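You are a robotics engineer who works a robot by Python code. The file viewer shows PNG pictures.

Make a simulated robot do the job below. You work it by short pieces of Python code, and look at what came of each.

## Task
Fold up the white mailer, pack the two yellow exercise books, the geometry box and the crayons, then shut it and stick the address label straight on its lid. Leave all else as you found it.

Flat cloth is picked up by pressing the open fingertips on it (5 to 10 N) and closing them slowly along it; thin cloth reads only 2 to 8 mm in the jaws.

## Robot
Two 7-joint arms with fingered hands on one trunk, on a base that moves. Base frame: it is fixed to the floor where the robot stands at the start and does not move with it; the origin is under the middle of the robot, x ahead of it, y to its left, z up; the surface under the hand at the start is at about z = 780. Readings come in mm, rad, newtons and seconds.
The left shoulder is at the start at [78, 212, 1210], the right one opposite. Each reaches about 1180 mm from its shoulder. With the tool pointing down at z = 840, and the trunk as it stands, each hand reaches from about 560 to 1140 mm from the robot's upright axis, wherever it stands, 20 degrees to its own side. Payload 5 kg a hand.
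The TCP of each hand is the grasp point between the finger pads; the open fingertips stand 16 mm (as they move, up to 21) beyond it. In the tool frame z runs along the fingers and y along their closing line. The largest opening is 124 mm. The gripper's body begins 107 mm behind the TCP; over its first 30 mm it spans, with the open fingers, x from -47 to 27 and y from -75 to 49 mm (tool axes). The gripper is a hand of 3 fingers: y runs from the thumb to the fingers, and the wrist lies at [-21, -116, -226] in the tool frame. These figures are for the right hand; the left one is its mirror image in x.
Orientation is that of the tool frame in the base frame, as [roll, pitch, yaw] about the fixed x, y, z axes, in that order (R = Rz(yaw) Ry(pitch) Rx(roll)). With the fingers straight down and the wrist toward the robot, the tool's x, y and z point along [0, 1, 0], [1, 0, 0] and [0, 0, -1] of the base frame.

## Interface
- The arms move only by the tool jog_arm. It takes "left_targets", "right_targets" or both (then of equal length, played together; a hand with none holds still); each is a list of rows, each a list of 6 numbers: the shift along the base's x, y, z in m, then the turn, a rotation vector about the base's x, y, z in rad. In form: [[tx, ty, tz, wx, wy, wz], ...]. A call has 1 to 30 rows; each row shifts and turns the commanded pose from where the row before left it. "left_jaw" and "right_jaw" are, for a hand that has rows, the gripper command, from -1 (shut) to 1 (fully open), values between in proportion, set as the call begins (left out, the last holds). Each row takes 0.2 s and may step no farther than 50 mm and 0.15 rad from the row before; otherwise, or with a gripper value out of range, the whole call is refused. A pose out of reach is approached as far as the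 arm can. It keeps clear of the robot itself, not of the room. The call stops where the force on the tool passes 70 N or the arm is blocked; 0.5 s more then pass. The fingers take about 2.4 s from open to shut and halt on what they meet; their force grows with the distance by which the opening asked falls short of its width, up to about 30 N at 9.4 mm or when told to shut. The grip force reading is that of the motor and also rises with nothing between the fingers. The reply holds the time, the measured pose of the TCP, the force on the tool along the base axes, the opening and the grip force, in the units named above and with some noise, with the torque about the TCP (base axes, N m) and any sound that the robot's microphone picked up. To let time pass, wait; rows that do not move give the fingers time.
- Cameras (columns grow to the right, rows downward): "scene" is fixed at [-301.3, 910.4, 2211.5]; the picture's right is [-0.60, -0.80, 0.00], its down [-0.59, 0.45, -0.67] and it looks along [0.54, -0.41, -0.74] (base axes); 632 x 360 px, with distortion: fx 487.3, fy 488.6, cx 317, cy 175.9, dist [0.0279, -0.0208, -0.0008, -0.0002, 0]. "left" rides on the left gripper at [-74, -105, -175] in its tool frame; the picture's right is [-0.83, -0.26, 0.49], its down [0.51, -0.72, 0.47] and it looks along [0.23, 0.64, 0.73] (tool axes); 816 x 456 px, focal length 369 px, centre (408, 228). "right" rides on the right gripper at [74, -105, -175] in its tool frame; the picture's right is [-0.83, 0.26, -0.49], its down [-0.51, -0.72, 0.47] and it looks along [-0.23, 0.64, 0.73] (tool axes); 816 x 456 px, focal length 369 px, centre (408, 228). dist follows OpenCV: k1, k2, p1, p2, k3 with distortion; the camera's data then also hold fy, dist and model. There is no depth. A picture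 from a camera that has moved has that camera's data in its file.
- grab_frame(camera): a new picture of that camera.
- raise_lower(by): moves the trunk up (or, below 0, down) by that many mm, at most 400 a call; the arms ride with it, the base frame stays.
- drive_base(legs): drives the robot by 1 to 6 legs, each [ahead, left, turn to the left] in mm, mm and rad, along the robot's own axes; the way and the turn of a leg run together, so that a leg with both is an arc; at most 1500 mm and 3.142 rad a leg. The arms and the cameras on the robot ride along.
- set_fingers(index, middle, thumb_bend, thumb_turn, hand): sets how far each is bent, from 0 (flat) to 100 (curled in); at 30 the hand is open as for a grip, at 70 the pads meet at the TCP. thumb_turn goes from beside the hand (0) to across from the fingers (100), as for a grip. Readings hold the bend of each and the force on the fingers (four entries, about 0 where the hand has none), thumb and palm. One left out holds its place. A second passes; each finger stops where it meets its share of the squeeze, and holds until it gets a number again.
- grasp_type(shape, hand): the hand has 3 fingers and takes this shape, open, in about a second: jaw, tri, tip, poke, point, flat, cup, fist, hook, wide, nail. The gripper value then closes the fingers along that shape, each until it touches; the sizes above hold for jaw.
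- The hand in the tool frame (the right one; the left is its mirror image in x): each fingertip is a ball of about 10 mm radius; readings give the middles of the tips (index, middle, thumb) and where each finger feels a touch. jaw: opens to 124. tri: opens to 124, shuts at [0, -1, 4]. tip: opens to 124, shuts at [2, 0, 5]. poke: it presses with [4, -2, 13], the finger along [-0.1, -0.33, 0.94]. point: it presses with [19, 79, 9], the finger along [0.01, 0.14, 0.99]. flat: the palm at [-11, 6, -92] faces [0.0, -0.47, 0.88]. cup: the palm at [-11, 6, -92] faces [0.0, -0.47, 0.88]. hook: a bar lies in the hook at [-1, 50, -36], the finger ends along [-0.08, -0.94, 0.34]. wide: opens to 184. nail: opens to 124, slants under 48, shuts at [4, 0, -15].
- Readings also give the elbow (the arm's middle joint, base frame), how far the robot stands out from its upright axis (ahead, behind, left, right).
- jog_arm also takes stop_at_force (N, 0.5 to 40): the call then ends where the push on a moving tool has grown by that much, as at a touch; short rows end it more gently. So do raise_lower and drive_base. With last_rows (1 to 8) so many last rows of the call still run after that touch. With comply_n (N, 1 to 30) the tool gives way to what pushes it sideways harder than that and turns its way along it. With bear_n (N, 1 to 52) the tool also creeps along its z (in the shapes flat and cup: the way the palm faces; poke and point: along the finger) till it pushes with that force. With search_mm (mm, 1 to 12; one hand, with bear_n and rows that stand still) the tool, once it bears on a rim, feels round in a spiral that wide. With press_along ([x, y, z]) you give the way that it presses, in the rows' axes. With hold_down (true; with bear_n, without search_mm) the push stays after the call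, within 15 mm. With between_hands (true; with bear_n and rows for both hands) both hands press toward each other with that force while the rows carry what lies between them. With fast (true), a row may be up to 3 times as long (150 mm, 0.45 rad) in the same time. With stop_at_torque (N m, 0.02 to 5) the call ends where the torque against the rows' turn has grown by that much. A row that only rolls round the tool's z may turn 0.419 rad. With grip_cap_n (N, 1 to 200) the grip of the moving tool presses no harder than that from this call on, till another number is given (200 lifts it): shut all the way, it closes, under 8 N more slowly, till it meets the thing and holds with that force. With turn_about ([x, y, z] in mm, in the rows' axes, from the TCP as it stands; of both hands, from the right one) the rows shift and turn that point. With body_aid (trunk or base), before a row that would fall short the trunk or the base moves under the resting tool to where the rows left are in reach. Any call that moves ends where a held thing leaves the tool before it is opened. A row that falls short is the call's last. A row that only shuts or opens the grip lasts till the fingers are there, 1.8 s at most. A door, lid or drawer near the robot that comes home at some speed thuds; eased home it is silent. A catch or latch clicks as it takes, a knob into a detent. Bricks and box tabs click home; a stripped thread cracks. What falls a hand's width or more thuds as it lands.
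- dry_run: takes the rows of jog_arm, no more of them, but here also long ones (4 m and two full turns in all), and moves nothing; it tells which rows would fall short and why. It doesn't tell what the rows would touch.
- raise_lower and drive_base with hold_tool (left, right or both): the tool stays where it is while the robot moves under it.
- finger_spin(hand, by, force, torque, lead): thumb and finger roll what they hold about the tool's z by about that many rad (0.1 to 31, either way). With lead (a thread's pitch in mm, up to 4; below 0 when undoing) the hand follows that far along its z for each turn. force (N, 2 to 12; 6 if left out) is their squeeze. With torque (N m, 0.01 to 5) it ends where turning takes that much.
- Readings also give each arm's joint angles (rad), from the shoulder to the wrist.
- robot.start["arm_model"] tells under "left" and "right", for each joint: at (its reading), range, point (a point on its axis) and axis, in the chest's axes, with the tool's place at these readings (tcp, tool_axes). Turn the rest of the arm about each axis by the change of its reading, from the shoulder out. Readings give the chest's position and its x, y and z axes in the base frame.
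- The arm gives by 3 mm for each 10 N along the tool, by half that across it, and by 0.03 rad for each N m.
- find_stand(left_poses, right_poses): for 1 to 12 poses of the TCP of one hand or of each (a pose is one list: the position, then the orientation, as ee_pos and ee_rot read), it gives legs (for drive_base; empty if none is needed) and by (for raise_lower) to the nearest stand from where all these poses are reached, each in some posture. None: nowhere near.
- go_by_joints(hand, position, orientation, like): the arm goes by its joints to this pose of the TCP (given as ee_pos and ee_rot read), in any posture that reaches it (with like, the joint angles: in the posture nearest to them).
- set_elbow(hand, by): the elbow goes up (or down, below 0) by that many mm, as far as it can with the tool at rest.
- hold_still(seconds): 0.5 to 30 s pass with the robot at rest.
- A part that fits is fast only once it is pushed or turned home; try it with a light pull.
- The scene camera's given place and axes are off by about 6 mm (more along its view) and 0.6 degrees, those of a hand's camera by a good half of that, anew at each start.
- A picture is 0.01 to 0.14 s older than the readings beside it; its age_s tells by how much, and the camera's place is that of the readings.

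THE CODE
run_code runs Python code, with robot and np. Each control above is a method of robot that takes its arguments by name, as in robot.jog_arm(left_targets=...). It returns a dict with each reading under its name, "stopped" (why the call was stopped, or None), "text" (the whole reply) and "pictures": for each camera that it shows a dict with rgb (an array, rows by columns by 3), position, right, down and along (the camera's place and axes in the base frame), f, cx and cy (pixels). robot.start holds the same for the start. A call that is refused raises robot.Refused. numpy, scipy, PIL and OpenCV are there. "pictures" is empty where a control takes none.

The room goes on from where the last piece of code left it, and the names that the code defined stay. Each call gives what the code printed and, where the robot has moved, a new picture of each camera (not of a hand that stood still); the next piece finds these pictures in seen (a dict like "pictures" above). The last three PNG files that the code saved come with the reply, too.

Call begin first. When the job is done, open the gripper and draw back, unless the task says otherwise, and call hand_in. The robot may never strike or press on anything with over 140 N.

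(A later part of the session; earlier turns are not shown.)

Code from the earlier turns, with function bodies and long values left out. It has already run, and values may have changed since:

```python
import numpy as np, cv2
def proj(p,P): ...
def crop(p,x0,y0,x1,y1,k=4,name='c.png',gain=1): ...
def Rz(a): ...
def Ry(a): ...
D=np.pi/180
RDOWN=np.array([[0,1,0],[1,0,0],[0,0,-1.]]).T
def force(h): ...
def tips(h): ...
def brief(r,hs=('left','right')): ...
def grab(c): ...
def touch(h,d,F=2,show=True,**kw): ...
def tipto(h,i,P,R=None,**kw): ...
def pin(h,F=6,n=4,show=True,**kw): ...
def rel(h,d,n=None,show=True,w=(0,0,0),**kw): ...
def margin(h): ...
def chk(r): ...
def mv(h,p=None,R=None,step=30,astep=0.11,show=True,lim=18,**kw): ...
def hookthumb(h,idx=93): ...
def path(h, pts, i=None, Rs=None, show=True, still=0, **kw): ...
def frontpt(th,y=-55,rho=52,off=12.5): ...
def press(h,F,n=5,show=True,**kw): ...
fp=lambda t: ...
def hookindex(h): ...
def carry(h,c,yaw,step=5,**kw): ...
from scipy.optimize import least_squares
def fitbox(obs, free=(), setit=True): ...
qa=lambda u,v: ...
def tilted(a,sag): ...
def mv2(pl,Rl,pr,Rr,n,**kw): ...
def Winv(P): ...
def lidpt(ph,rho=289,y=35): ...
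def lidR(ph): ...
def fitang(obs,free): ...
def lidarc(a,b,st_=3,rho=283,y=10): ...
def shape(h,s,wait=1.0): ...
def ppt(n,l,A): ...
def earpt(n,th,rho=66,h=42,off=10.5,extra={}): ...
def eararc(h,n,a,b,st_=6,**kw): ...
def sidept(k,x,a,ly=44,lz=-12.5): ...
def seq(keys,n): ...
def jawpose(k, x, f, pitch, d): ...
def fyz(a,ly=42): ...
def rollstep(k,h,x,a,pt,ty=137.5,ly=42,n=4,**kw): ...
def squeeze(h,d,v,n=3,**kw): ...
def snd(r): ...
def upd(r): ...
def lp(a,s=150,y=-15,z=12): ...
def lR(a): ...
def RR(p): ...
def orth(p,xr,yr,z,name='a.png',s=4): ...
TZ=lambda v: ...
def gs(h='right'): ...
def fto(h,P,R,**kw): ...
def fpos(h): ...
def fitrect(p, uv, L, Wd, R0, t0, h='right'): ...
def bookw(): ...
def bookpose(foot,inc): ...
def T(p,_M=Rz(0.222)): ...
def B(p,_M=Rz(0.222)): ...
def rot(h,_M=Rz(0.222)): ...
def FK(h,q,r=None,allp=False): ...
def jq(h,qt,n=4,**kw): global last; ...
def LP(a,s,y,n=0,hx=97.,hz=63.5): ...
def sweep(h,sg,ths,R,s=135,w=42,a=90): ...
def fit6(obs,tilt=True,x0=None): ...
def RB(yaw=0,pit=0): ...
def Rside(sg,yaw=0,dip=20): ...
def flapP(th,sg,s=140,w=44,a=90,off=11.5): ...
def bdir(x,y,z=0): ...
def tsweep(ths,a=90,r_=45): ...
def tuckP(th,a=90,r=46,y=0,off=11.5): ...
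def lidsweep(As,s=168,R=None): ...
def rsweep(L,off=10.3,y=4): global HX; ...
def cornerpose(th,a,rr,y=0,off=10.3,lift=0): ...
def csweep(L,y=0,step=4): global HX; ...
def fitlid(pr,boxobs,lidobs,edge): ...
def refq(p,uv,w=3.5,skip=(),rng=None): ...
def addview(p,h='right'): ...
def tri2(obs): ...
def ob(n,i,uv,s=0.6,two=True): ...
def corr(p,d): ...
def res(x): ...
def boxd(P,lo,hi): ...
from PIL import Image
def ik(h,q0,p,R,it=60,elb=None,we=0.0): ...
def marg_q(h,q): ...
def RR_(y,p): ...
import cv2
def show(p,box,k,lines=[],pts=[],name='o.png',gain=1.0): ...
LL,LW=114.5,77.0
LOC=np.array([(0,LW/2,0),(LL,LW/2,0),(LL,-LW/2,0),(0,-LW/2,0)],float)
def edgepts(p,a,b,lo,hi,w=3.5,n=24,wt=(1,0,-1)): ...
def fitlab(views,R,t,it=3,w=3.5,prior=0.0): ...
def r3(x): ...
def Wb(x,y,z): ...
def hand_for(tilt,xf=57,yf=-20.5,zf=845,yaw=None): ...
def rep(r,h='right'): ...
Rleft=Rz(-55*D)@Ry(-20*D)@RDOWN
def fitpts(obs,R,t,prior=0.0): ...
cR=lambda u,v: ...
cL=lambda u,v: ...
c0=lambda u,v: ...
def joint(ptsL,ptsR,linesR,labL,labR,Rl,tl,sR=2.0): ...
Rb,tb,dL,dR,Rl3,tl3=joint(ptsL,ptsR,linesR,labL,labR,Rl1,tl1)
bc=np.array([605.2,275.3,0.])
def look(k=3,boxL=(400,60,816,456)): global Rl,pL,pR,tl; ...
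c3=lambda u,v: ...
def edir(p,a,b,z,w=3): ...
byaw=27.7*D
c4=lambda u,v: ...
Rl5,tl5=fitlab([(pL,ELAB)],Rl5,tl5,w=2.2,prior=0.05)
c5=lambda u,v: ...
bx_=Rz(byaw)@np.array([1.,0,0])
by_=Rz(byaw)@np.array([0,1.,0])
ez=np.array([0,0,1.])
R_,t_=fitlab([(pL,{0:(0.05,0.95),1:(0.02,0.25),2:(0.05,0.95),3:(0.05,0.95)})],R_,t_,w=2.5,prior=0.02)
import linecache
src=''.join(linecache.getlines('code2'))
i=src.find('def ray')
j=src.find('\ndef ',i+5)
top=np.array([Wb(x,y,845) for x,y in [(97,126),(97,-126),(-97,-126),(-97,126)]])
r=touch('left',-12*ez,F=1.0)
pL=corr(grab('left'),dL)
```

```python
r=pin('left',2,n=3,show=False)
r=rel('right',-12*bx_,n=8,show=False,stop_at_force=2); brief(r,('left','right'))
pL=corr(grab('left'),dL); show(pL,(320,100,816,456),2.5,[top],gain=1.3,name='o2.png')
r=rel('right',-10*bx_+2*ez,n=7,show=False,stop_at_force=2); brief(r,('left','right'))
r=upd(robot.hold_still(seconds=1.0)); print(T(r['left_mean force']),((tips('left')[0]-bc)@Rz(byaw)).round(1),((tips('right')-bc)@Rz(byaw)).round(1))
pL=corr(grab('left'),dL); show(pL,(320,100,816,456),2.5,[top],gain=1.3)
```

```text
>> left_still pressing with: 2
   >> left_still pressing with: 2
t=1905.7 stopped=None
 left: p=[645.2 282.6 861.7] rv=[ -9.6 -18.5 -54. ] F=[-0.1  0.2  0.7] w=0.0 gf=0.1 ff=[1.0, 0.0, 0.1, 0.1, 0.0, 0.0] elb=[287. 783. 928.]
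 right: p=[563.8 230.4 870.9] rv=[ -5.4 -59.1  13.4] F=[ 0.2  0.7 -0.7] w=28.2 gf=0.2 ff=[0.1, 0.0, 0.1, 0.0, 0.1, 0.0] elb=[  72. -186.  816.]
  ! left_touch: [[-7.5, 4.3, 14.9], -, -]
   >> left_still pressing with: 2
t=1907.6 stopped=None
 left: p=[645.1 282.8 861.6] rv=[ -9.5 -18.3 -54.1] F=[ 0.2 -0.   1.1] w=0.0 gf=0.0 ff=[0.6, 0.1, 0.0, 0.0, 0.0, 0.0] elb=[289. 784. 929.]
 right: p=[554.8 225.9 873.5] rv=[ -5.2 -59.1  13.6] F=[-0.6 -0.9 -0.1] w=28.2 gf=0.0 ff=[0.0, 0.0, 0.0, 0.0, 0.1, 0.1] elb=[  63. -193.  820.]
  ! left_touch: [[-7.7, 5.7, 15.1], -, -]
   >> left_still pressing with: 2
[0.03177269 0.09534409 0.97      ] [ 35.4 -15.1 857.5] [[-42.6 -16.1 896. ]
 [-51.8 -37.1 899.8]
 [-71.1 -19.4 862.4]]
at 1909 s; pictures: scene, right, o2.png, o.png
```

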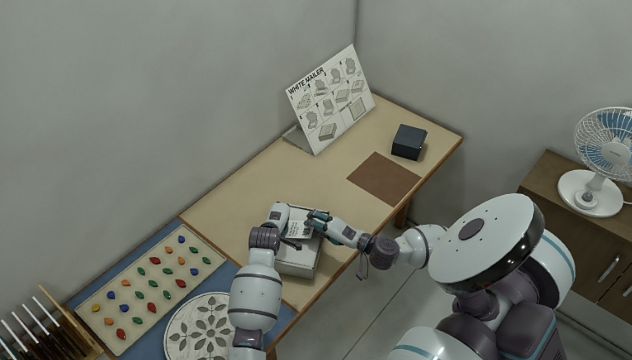

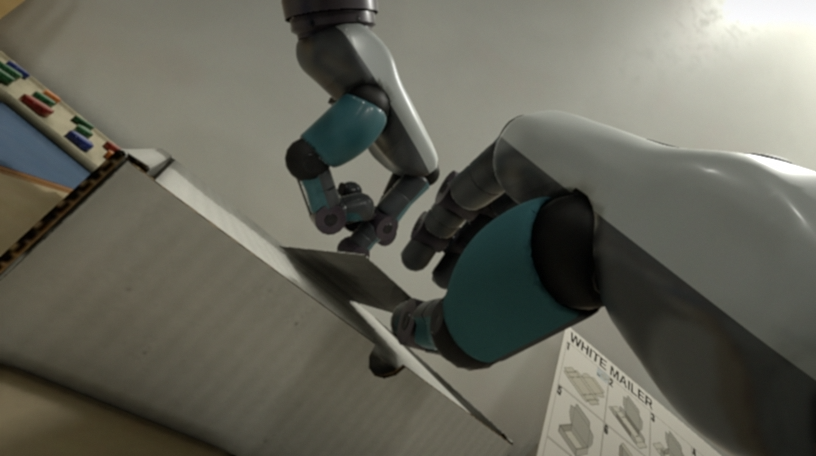

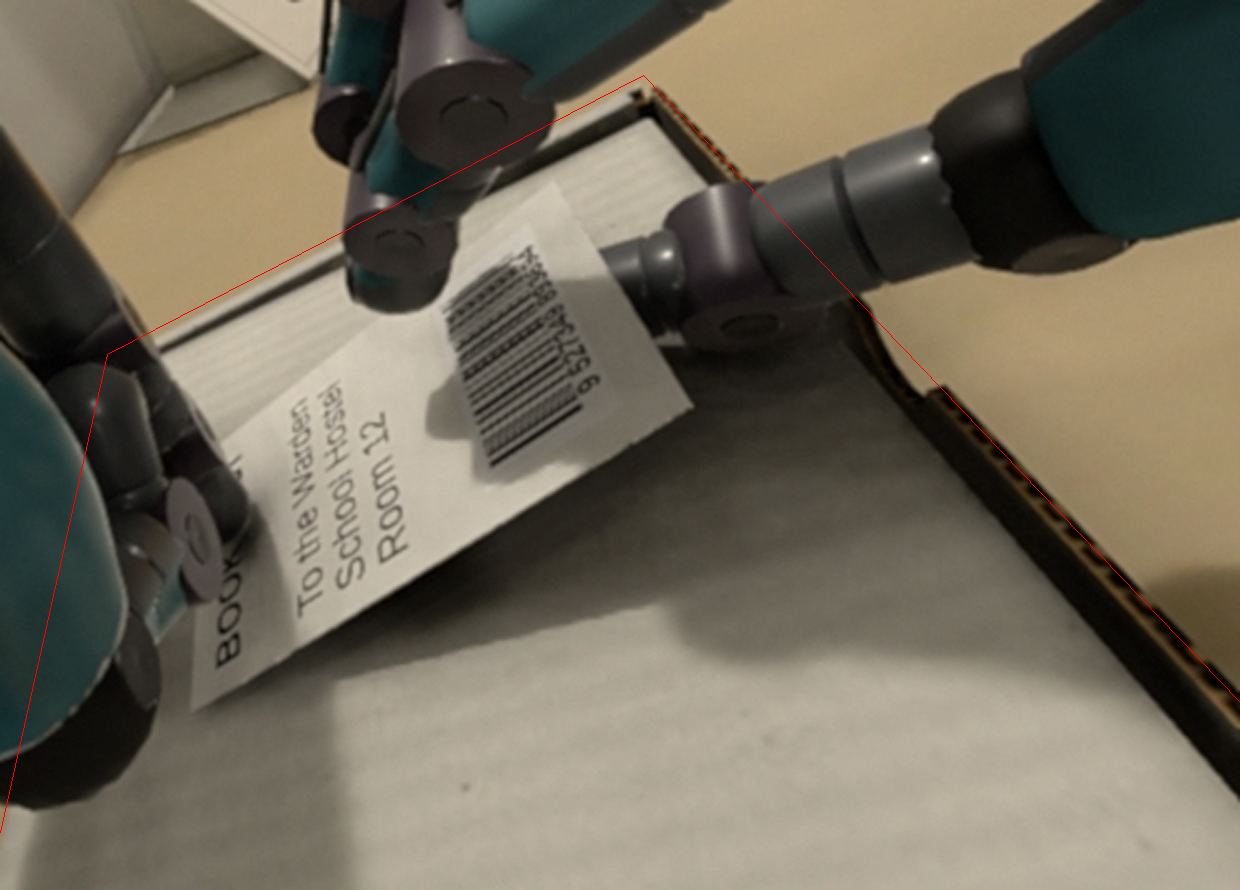

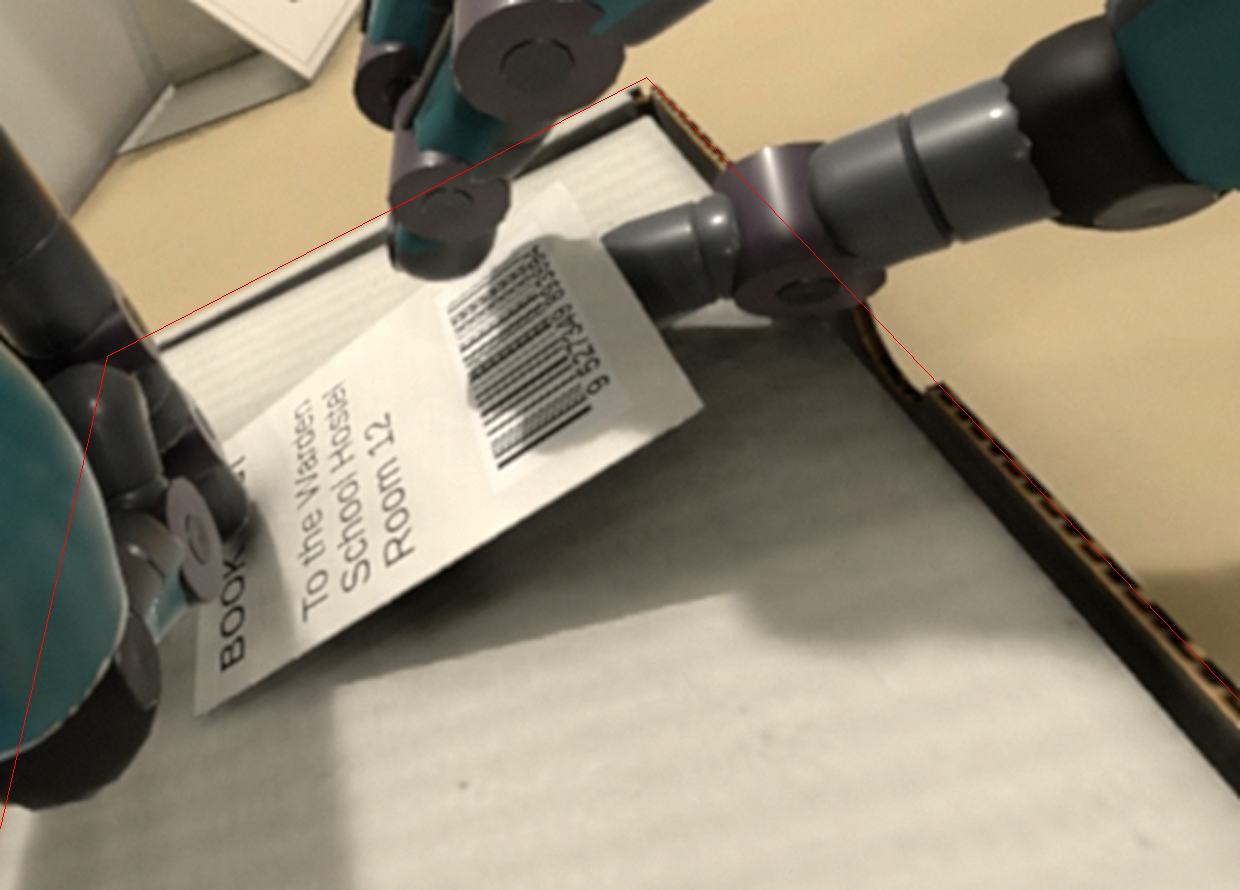

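```python
r=rel('right',-10*bx_-1*ez,n=6,show=False,stop_at_force=2); brief(r,('left','right'))
r=upd(robot.hold_still(seconds=1.5)); print(T(r['left_mean force']),((tips('left')[0]-bc)@Rz(byaw)).round(1),((tips('right')-bc)@Rz(byaw)).round(1))
print([l for l in r['text'].split('\n') if 'sound' in l or 'heard' in l])
pL=corr(grab('left'),dL); show(pL,(320,100,816,456),2.5,[top],gain=1.3)
```

```text
>> left_still pressing with: 2
t=1910.3 stopped=None
 left: p=[646.1 282.8 859.7] rv=[ -9.5 -18.3 -54. ] F=[-0.3 -0.3  0.7] w=0.0 gf=0.1 ff=[0.0, 0.0, 0.1, 0.0, 0.0, 0.0] elb=[286. 783. 928.]
 right: p=[545.9 222.6 872.8] rv=[ -5.3 -59.1  13.6] F=[-0.1 -0.1 -0.2] w=28.2 gf=0.0 ff=[0.1, 0.0, 0.1, 0.0, 0.1, 0.1] elb=[  55. -199.  820.]
   >> left_still pressing with: 2
[0.20610086 0.00473676 0.85      ] [ 34.2 -15.1 853.8] [[-52.1 -14.9 895.4]
 [-61.2 -35.8 899.2]
 [-80.6 -18.2 861.8]]
[]
at 1912 s; pictures: scene, right, left, o.png
```

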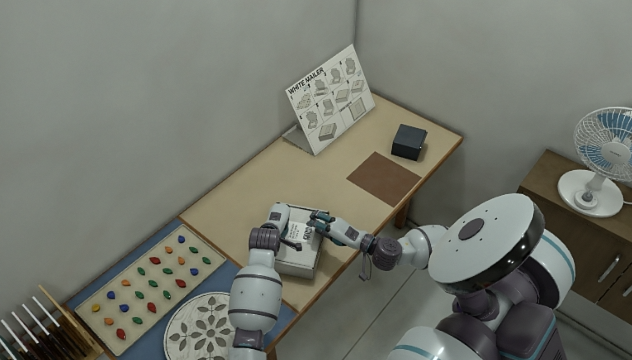

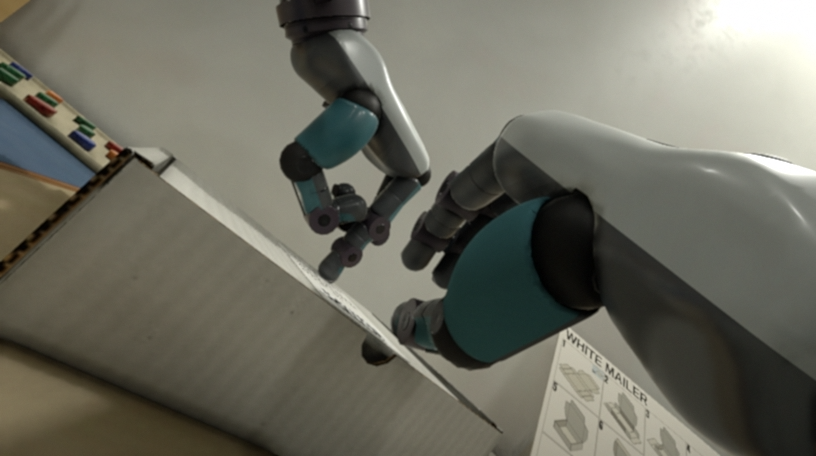

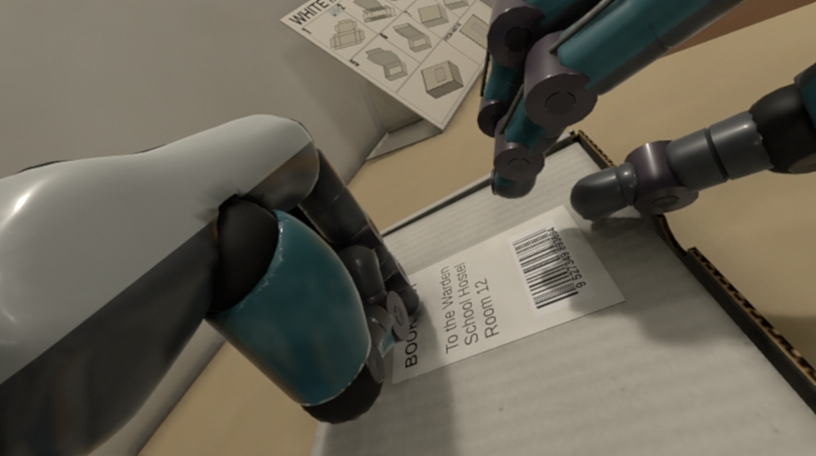

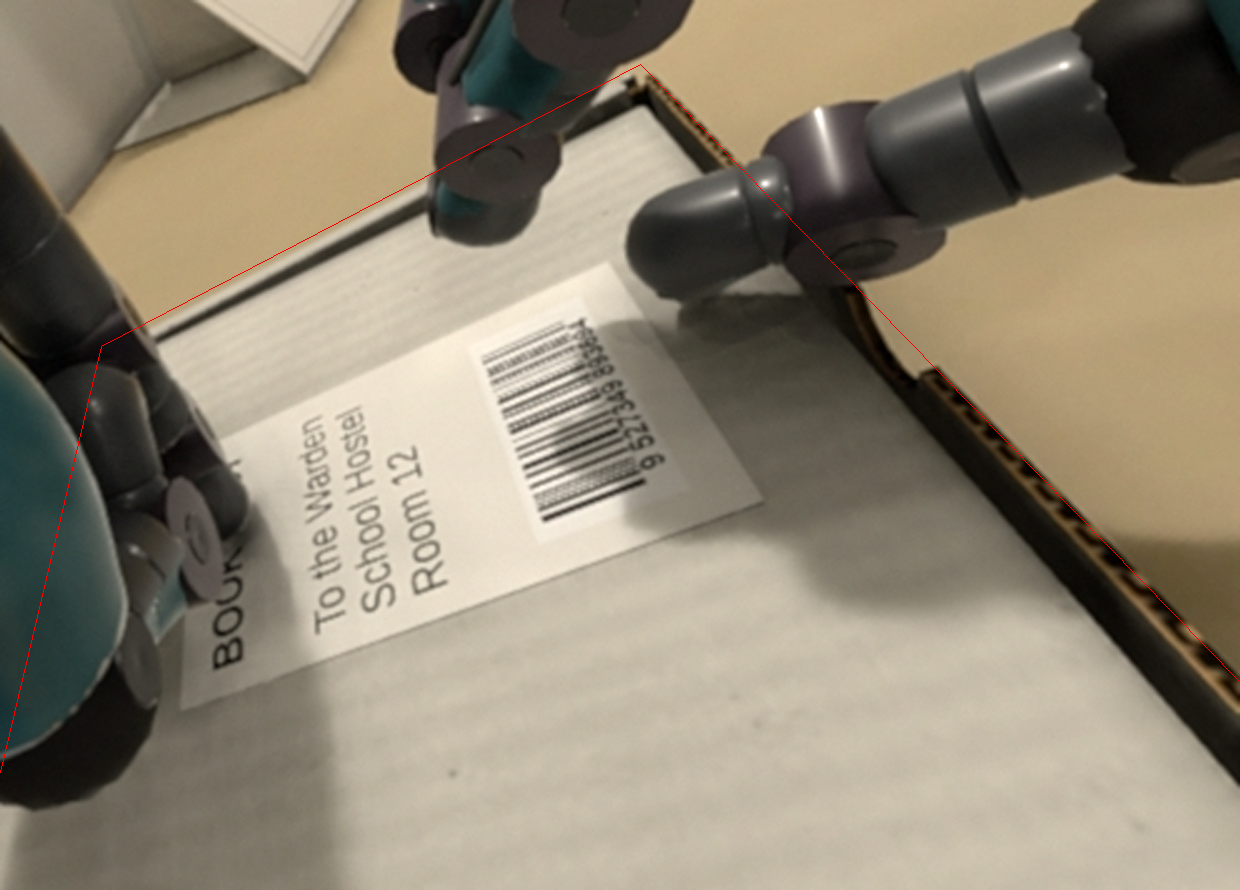

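```python
rel('left',10*ez,n=3,show=False)
rel('right',-15*bx_+25*ez,n=5,show=False)
r=mv('right',(520,90,970),RR_(0,-50),step=20,astep=0.06,show=False); rep(r)
r=mv('left',Wb(95,0,930),Rleft,step=15,show=False); rep(r,'left')
pL=corr(grab('left'),dL)
def boxortho(p,z=843.5,s=4,name='o.png',gain=1.3):
    xs=np.arange(110,-110,-1/s); ys=np.arange(140,-140,-1/s); Yg,Xg=np.meshgrid(ys,xs)
    P=np.stack([Xg,Yg,np.zeros_like(Xg)],-1).reshape(-1,3)@Rz(byaw).T+bc+[0,0,z]
    uv=proj(p,P).reshape(Xg.shape+(2,)).astype(np.float32); uv=np.nan_to_num(uv,nan=-10)
    im=cv2.remap(np.clip(p['rgb']*float(gain),0,255).astype(np.uint8),uv[...,0],uv[...,1],cv2.INTER_CUBIC)
    Image.fromarray(im).save(name); return im
_=boxortho(pL)
```

```text
t=1917.9 stopped=None
 right: p=[520.5 106.2 962.1] rv=[ -0.5 -51.3   1.6] F=[ 0.6 -0.6  0.7] w=28.1 gf=0.1 ff=[0.0, 0.0, 0.0, 0.0, 0.1, 0.0] elb=[  39. -283.  920.]
Traceback (most recent call last):
  File "code278", line 3, in <module>
    r=mv('right',(520,90,970),RR_(0,-50),step=20,astep=0.06,show=False); rep(r)
  File "code37", line 27, in mv
    brief(r,(h,)); raise Guard(f'{h} arm margin {m1:.0f} to {k}')
                   ^^^^^^^^^^^^^^^^^^^^^^^^^^^^^^^^^^^^^^^^^^^^^^
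Guard: right arm margin 8 to cabinet
at 1918 s; pictures: scene, right, left
```

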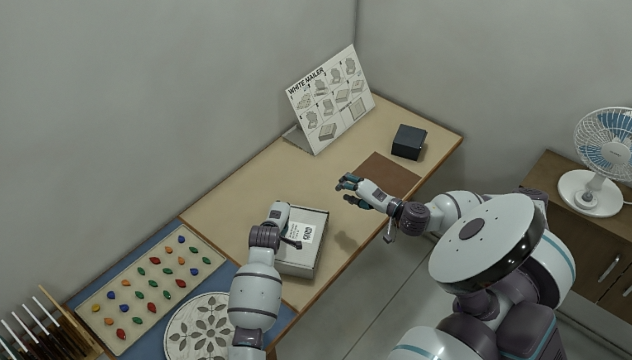

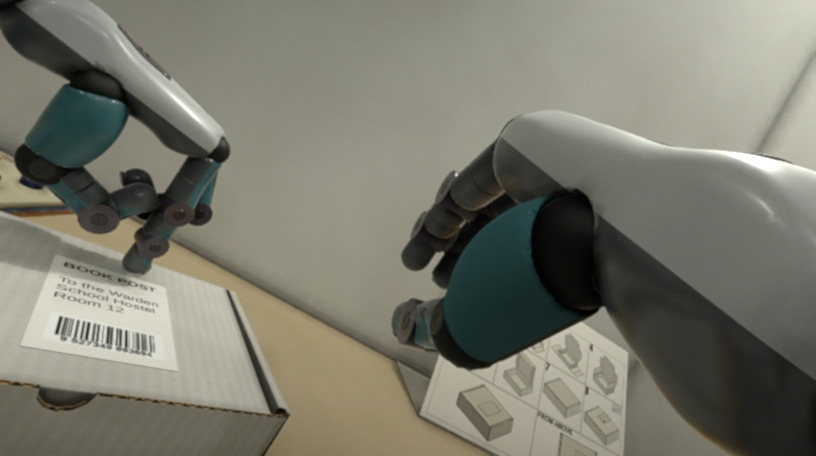

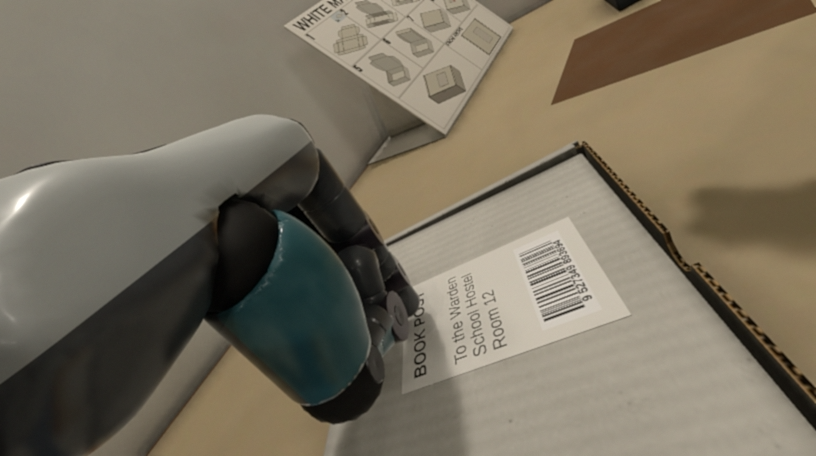

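```python
r=upd(robot.set_elbow(hand='right',by=-170)); rep(r)
r=mv('left',Wb(100,10,950),Rleft,step=15,show=False); rep(r,'left')
pL=corr(grab('left'),dL)
def boxortho(p,z=843.5,s=4,name='o.png',gain=1.3):
    xs=np.arange(110,-110,-1/s); ys=np.arange(140,-140,-1/s); Yg,Xg=np.meshgrid(ys,xs)
    P=np.stack([Xg,Yg,np.zeros_like(Xg)],-1).reshape(-1,3)@Rz(byaw).T+bc+[0,0,z]
    uv=proj(p,P).reshape(Xg.shape+(2,)).astype(np.float32); uv=np.nan_to_num(uv,nan=-10)
    im=cv2.remap(np.clip(p['rgb']*float(gain),0,255).astype(np.uint8),uv[...,0],uv[...,1],cv2.INTER_CUBIC)
    Image.fromarray(im).save(name); return im
_=boxortho(pL)
```

```text
None [521. 106. 962.] [0.557, 0.548, -0.14, 2.496, -0.133, -0.942, 0.606] elb [ -18. -123.  750.] m 167 cabinet [-0.5  0.1  0.1] [0.0, 0.1, 0.1, 0.0, 0.1, 0.1]
None [690. 331. 950.] [1.6, 0.618, -0.906, 1.71, 1.262, -0.944, -0.105] elb [305. 793. 977.] m 154 table [ 0.6  0.5 -0.2] [0.0, 0.0, 0.0, 0.1, 0.1, 0.0]
at 1922 s; pictures: scene, left, o.png
```

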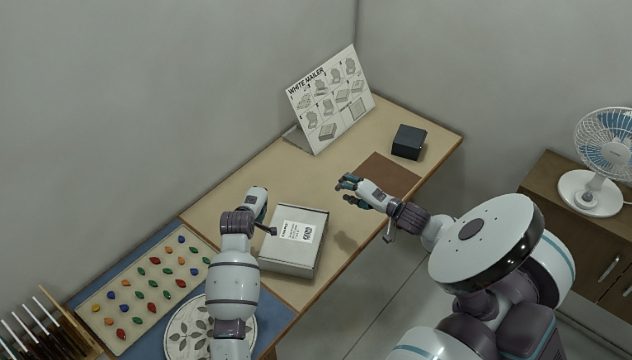

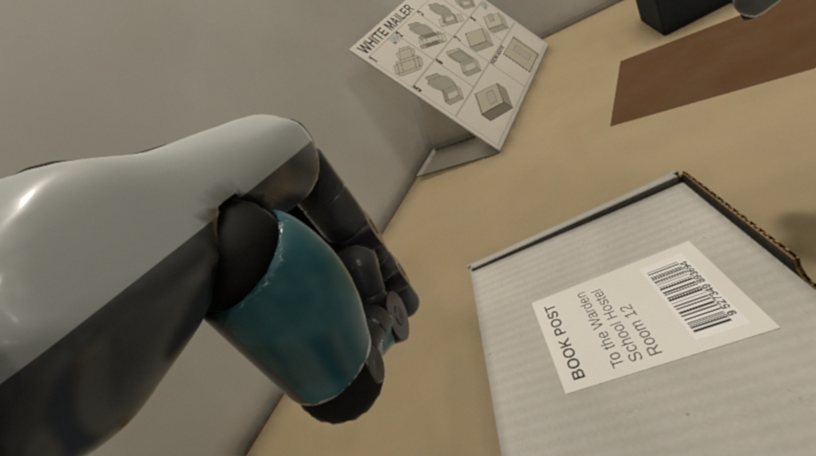

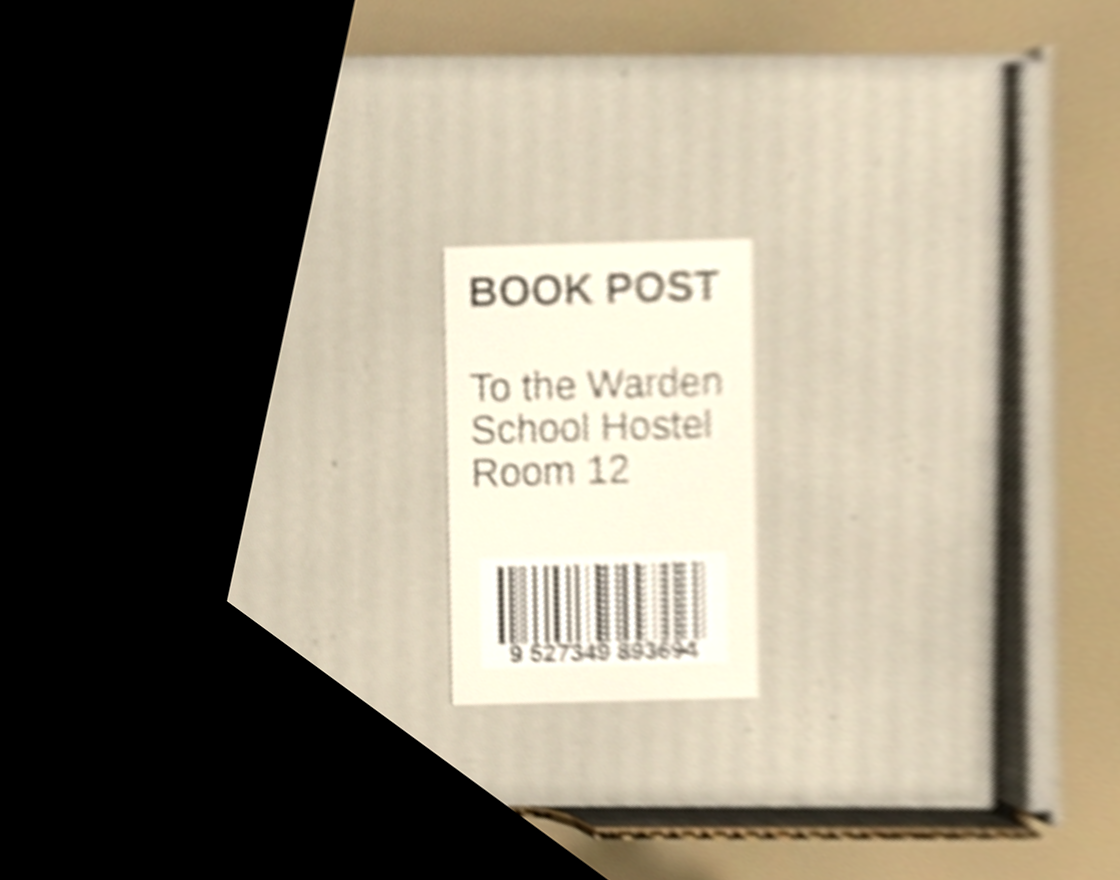

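```python
def labmeas(p,guess,z=843.5,edges=(0,1,2,3)):
    # guess: (xc,yc,yaw_deg) in box coordinates; fits the flat label in the plane
    x=np.array(guess,float); w=4
    def cor(x): return (LOC-[LL/2,0,0])@Rz(byaw+x[2]*D).T+Wb(x[0],x[1],z)
    for it in range(3):
        C=cor(x); data=[]
        for i in edges:
            ab=proj(p,np.array([C[i]*.92+C[(i+1)%4]*.08,C[i]*.08+C[(i+1)%4]*.92])); e=edgepts(p,ab[0],ab[1],0,1,w)
            if len(e): data.append((i,e))
        def res(x):
            uv=proj(p,cor(x)); out=[]
            for i,e in data:
                d=uv[(i+1)%4]-uv[i]; d/=np.linalg.norm(d); out+=list((e-uv[i])@np.array([-d[1],d[0]]))
            return np.array(out)
        o=least_squares(res,x,loss='soft_l1',f_scale=0.5); x=o.x; w=2.5
    return x.round(2),np.sqrt(np.mean(o.fun**2)).round(2)
print(labmeas(pL,(-8,-10.5,1.3)))
Rpad=Rz(-55*D)@Ry(-38*D)@RDOWN
r=tipto('left',0,Wb(-12,-12,885),Rpad,step=15,show=False); rep(r,'left')
rel('left',-22*ez,n=4,show=False,stop_at_force=2)
r=touch('left',-16*ez,F=0.9)
r=upd(robot.hold_still(seconds=0.6)); print(T(r['left_mean force']),((tips('left')[0]-bc)@Rz(byaw)).round(1),r['left_finger forces'])
pL1=corr(grab('left'),dL); _=boxortho(pL1)
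```

```text
(array([ -7.98, -10.41,   1.22]), np.float64(0.25))
None [601. 263. 887.] [1.269, 0.632, -0.86, 1.969, 0.92, -0.579, 0.049] elb [225. 805. 876.] m 87 table [-1.  -0.7 -0.1] [0.0, 0.0, 0.0, 0.0, 0.0, 0.0]
t=1927.7 stopped=stopped in row 8 (left hand): the force on the tool changed by as much as was asked; the commanded pose now lies on the row's line, as far along as the tool got
 left: p=[599.5 265.6 853.9] rv=[-18.  -35.2 -52.9] F=[-0.4 -0.7  1.4] w=0.0 gf=0.1 ff=[0.7, 0.1, 0.0, 0.0, 0.1, 0.0] elb=[215. 804. 869.]
  ! left_touch: [[-4.0, -3.3, 11.2], -, -]
[0.19790783 0.15010826 0.84      ] [-13.1  -9.3 851. ] [0.7, 0.1, 0.0, 0.0, 0.0, 0.0]
at 1928 s; pictures: scene, left, o.png
```

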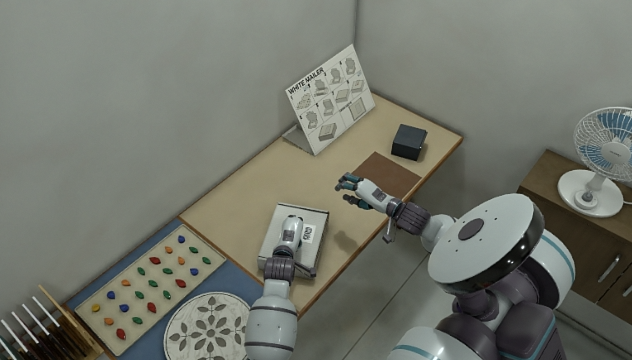

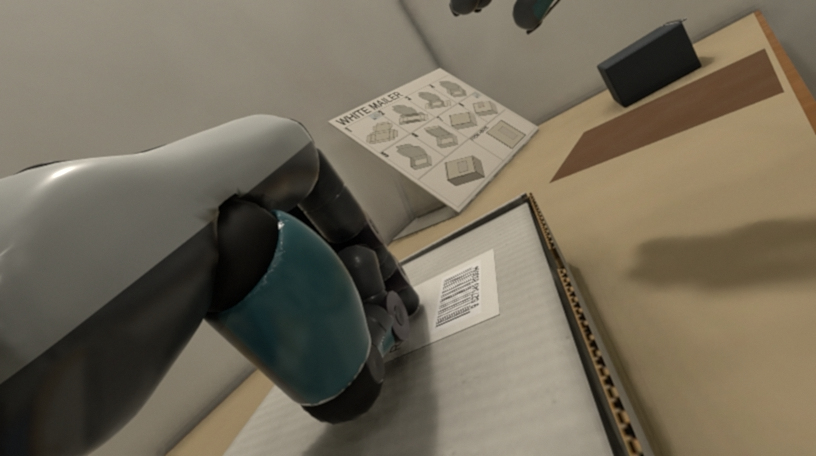

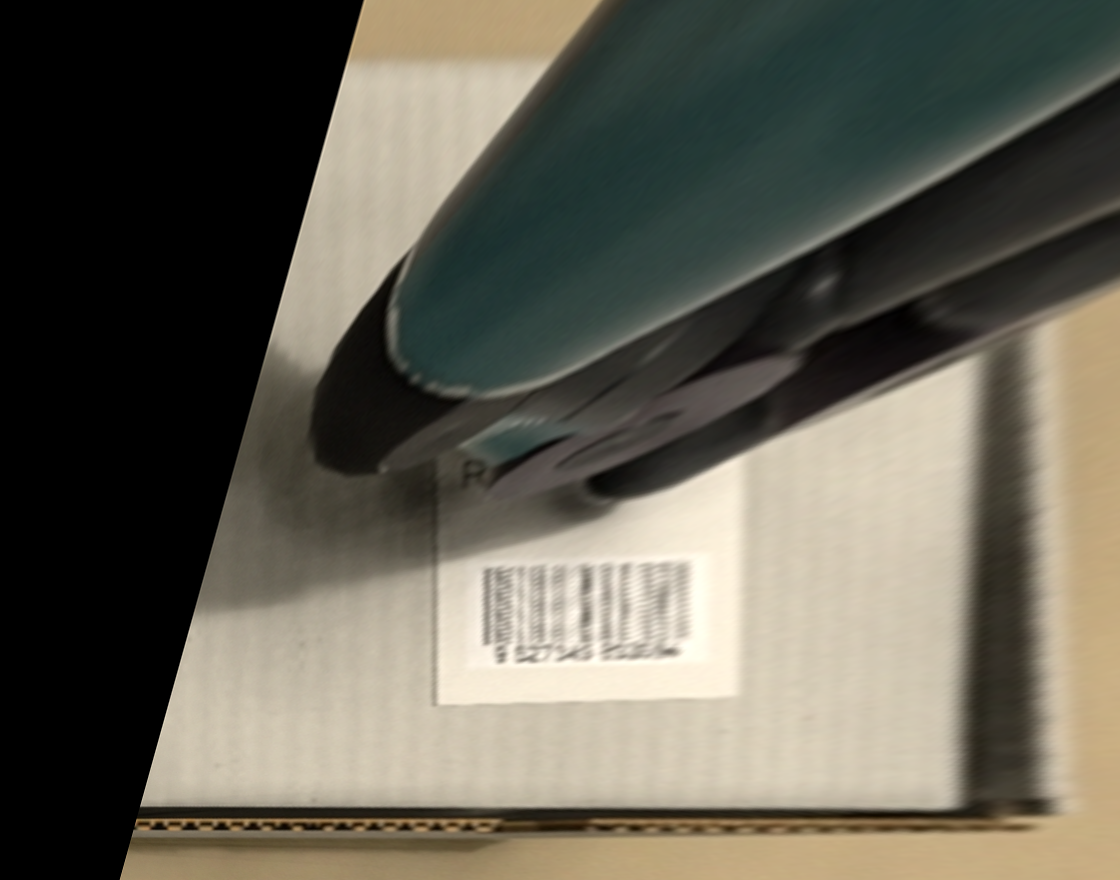

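```python
r=rel('left',5*bx_-4*by_,n=6,show=False,stop_at_force=2.5); brief(r,('left',))
r=upd(robot.hold_still(seconds=0.6)); print(T(r['left_mean force']),((tips('left')[0]-bc)@Rz(byaw)).round(1),r['left_finger forces'])
pL2=corr(grab('left'),dL); a_=boxortho(pL1); b_=boxortho(pL2)
Image.fromarray(np.vstack([a_[440:880,200:1100],b_[440:880,200:1100]])).save('o.png')
```

```text
t=1930.0 stopped=None
 left: p=[605.6 263.2 853.8] rv=[-18.  -35.1 -52.8] F=[ 0.2 -0.4  0.9] w=0.0 gf=0.0 ff=[0.1, 0.0, 0.0, 0.1, 0.1, 0.1] elb=[220. 800. 866.]
[0.45907996 0.08090481 0.46      ] [ -9.1 -15.3 852.5] [1.1, 0.0, 0.0, 0.0, 0.1, 0.0]
at 1931 s; pictures: scene, left, o.png
```

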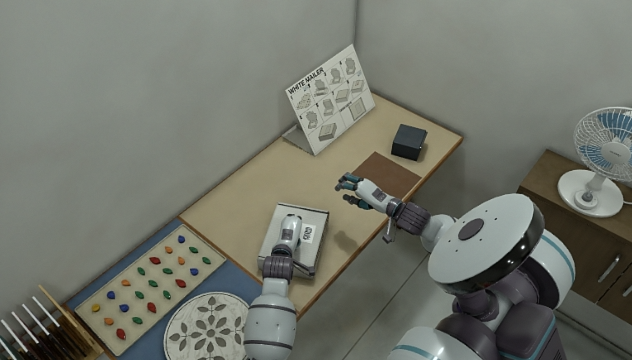

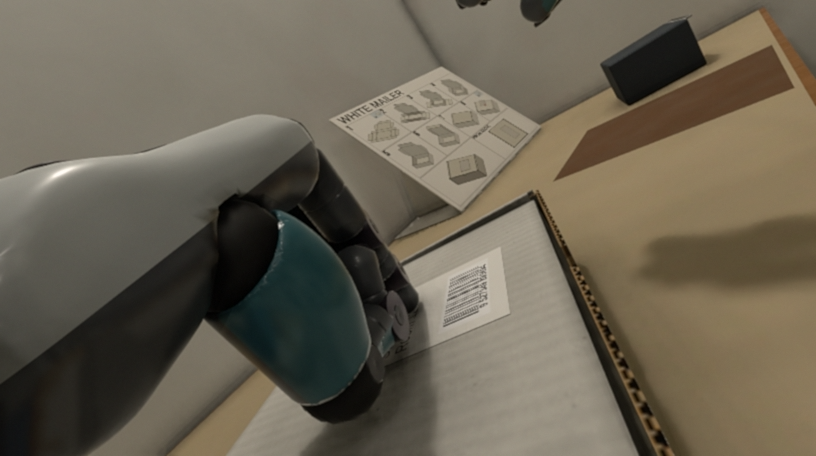

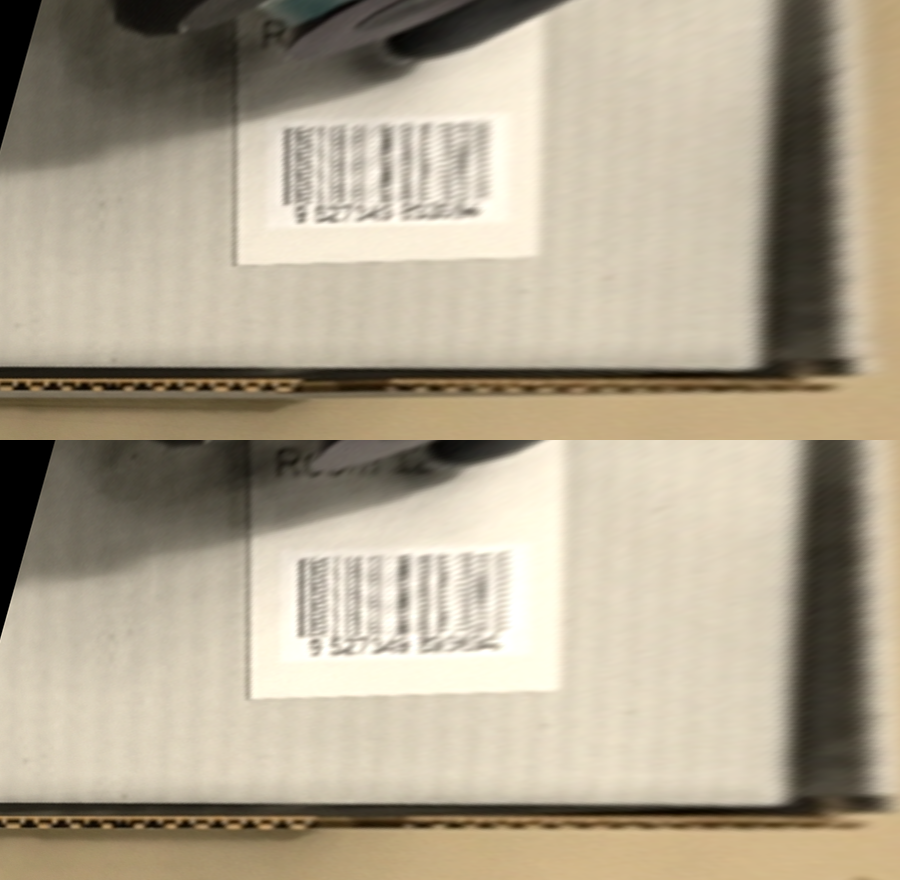

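```python
for Fp in (3,6,9):
    r=press('left',Fp,n=6,show=False); print(Fp,T(r['left_mean force']).round(1),((tips('left')[0]-bc)@Rz(byaw)).round(1),r['left_finger forces'],r.get('left_touch'),r['stopped'])
    print([l for l in r['text'].split('\n') if any(w in l for w in('sound','heard','click','micro'))])
pR=grab('right'); crop(pR,0,200,330,456,3,'c.png')
```

```text
3 [ 0.8 -0.4  2.8] [-10.4 -15.  850.7] [2.3, 0.0, 0.1, 0.0, 0.1, 0.0] [[-3.3, -4.1, 10.9], None, None] None
[]
6 [ 1.7 -1.2  5.8] [ -9.6 -11.7 850.9] [7.8, 0.0, 0.1, 0.0, 0.0, 0.0] [[-7.2, -3.0, 10.9], None, None] None
[]
9 [ 0.5 -1.8  9.3] [-13.2 -10.  851.1] [7.7, 0.1, 0.1, 0.0, 0.1, 0.0] [[-3.8, -10.3, 7.2], None, None] None
[]
at 1936 s; pictures: scene, c.png
```

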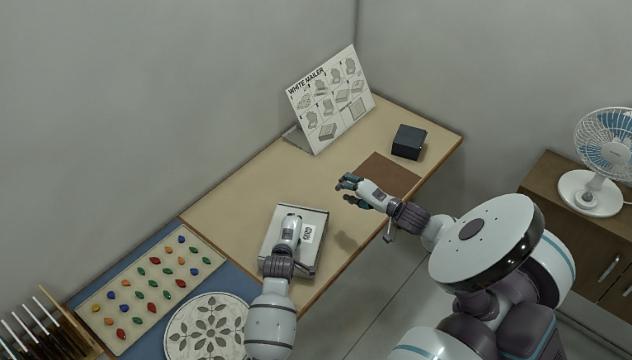

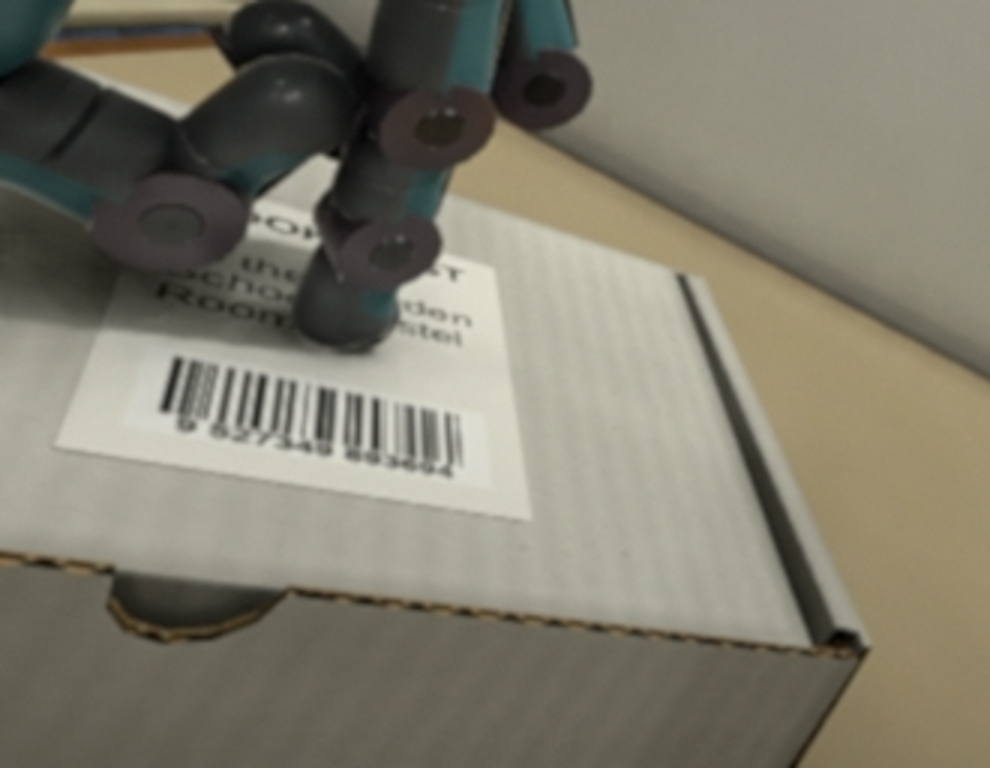

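```python
rel('left',16*ez,n=3,show=False)
Rv=Rz(-55*D)@Ry(-23*D)@RDOWN
r=tipto('left',0,Wb(-9,-7,866),Rv,step=10,show=False)
def lidz(x): return 853.0+0.03*(x+10)
log=[]
pts=[]
for i,dx in enumerate((0,24,47,-24,-47)):
    ys=(-28,-9,9,28) if i%2==0 else (28,9,-9,-28)
    pts+=[(-9+dx,-7.5+dy) for dy in ys]
for x,y in pts:
    r=tipto('left',0,Wb(x,y,lidz(x)+9),Rv,step=14,show=False)
    if r['stopped']: print('stop',r['stopped']); break
    r=touch('left',-16*ez,F=1.5,show=False)
    if not r['stopped']: print('no touch',x,y); break
    r=press('left',8,n=6,show=False)
    t_=((tips('left')[0]-bc)@Rz(byaw)).round(1); print((x,y),t_,T(r['left_mean force']).round(1),r['left_finger forces'][0])
    rel('left',11*ez,n=2,show=False)
```

```text
(-9, -35.5) [ -9.  -34.2 852.2] [-0.4  1.1  6.2] 6.7
(-9, -16.5) [ -6.5 -17.3 851.7] [0.9 0.2 6.3] 7.0
(-9, 1.5) [ -7.2  -0.9 852.2] [-0.4  0.8  7. ] 8.8
(-9, 20.5) [ -8.9  22.1 851.6] [-1.1  0.7  6.6] 8.5
(15, 20.5) [ 15.5  18.1 852.5] [-0.5 -0.4  6.5] 7.8
(15, 1.5) [ 1.500e+01 -4.000e-01  8.534e+02] [0.2 0.6 7.2] 8.3
(15, -16.5) [ 15.1 -17.  852.6] [0.3 0.5 6.6] 6.7
(15, -35.5) [ 17.3 -37.8 853.3] [-0.3  1.   6.9] 7.7
(38, -35.5) [ 40.8 -34.8 854.5] [0.7 0.2 7.2] 7.0
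(38, -16.5) [ 38.  -19.1 852.6] [-0.1  1.   6.3] 8.1
(38, 1.5) [ 39.8   3.8 852.2] [0.6 0.6 6.6] 7.0
(38, 20.5) [ 39.5  19.8 853.6] [-0.2  0.2  6.8] 7.3
(-33, 20.5) [-32.8  19.4 850.4] [-0.   1.   6.3] 6.9
(-33, 1.5) [-33.8   3.5 851.3] [-0.3  0.9  7. ] 6.7
(-33, -16.5) [-31.9 -18.2 851.5] [0.9 0.2 6.4] 7.7
(-33, -35.5) [-33.2 -36.1 851.4] [0.1 0.6 6.6] 8.4
(-56, -35.5) [-56.4 -35.8 850.4] [0.7 0.3 6.8] 8.3
(-56, -16.5) [-55.9 -16.6 851.8] [0.  1.  6.5] 7.9
(-56, 1.5) [-5.410e+01 -4.000e-01  8.499e+02] [-0.1  1.1  6.4] 7.7
(-56, 20.5) [-55.5  21.9 849.5] [0.2 1.2 6.4] 6.0
at 2044 s; pictures: scene, left
```

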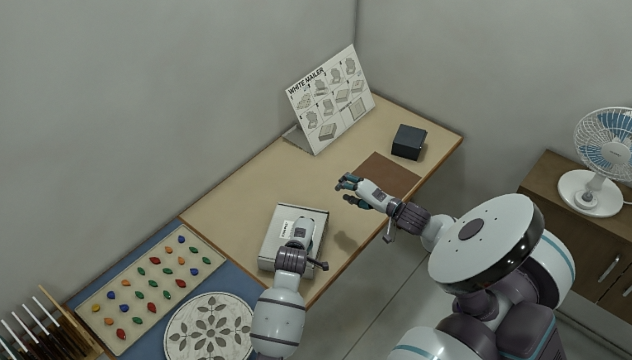

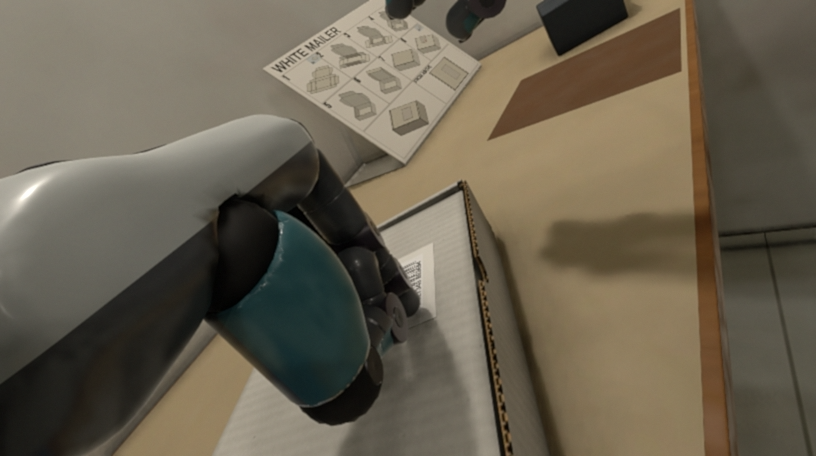

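```python
def stroke(x0,y0,x1,y1,Fp=5):
    tipto('left',0,Wb(x0,y0,lidz(x0)+9),Rleft,step=14,show=False)
    r=touch('left',-16*ez,F=1.5,show=False); assert r['stopped']
    press('left',Fp,n=4,show=False)
    d=(x1-x0)*bx_+(y1-y0)*by_; n=int(np.ceil(np.linalg.norm(d)/5/2))
    for k in range(2):
        r=rel('left',d/2,n=n,show=False,bear_n=Fp,press_along=[0,0,-1])
        print(((tips('left')[0]-bc)@Rz(byaw)).round(1),(force('left')@Rz(byaw)).round(1),r['left_finger forces'][0],r['stopped'])
    rel('left',11*ez,n=2,show=False)
stroke(-56,-5,38,-5)
r=mv('left',Wb(100,10,950),Rleft,step=15,show=False)
pL=corr(grab('left'),dL); _=boxortho(pL)
```

```text
[-11.8  -5.8 852.9] [-2.   0.3  3.6] 4.1 None
[ 38.1  -5.9 855.1] [-2.9  0.3  5.3] 5.5 None
at 2055 s; pictures: scene, left, o.png
```

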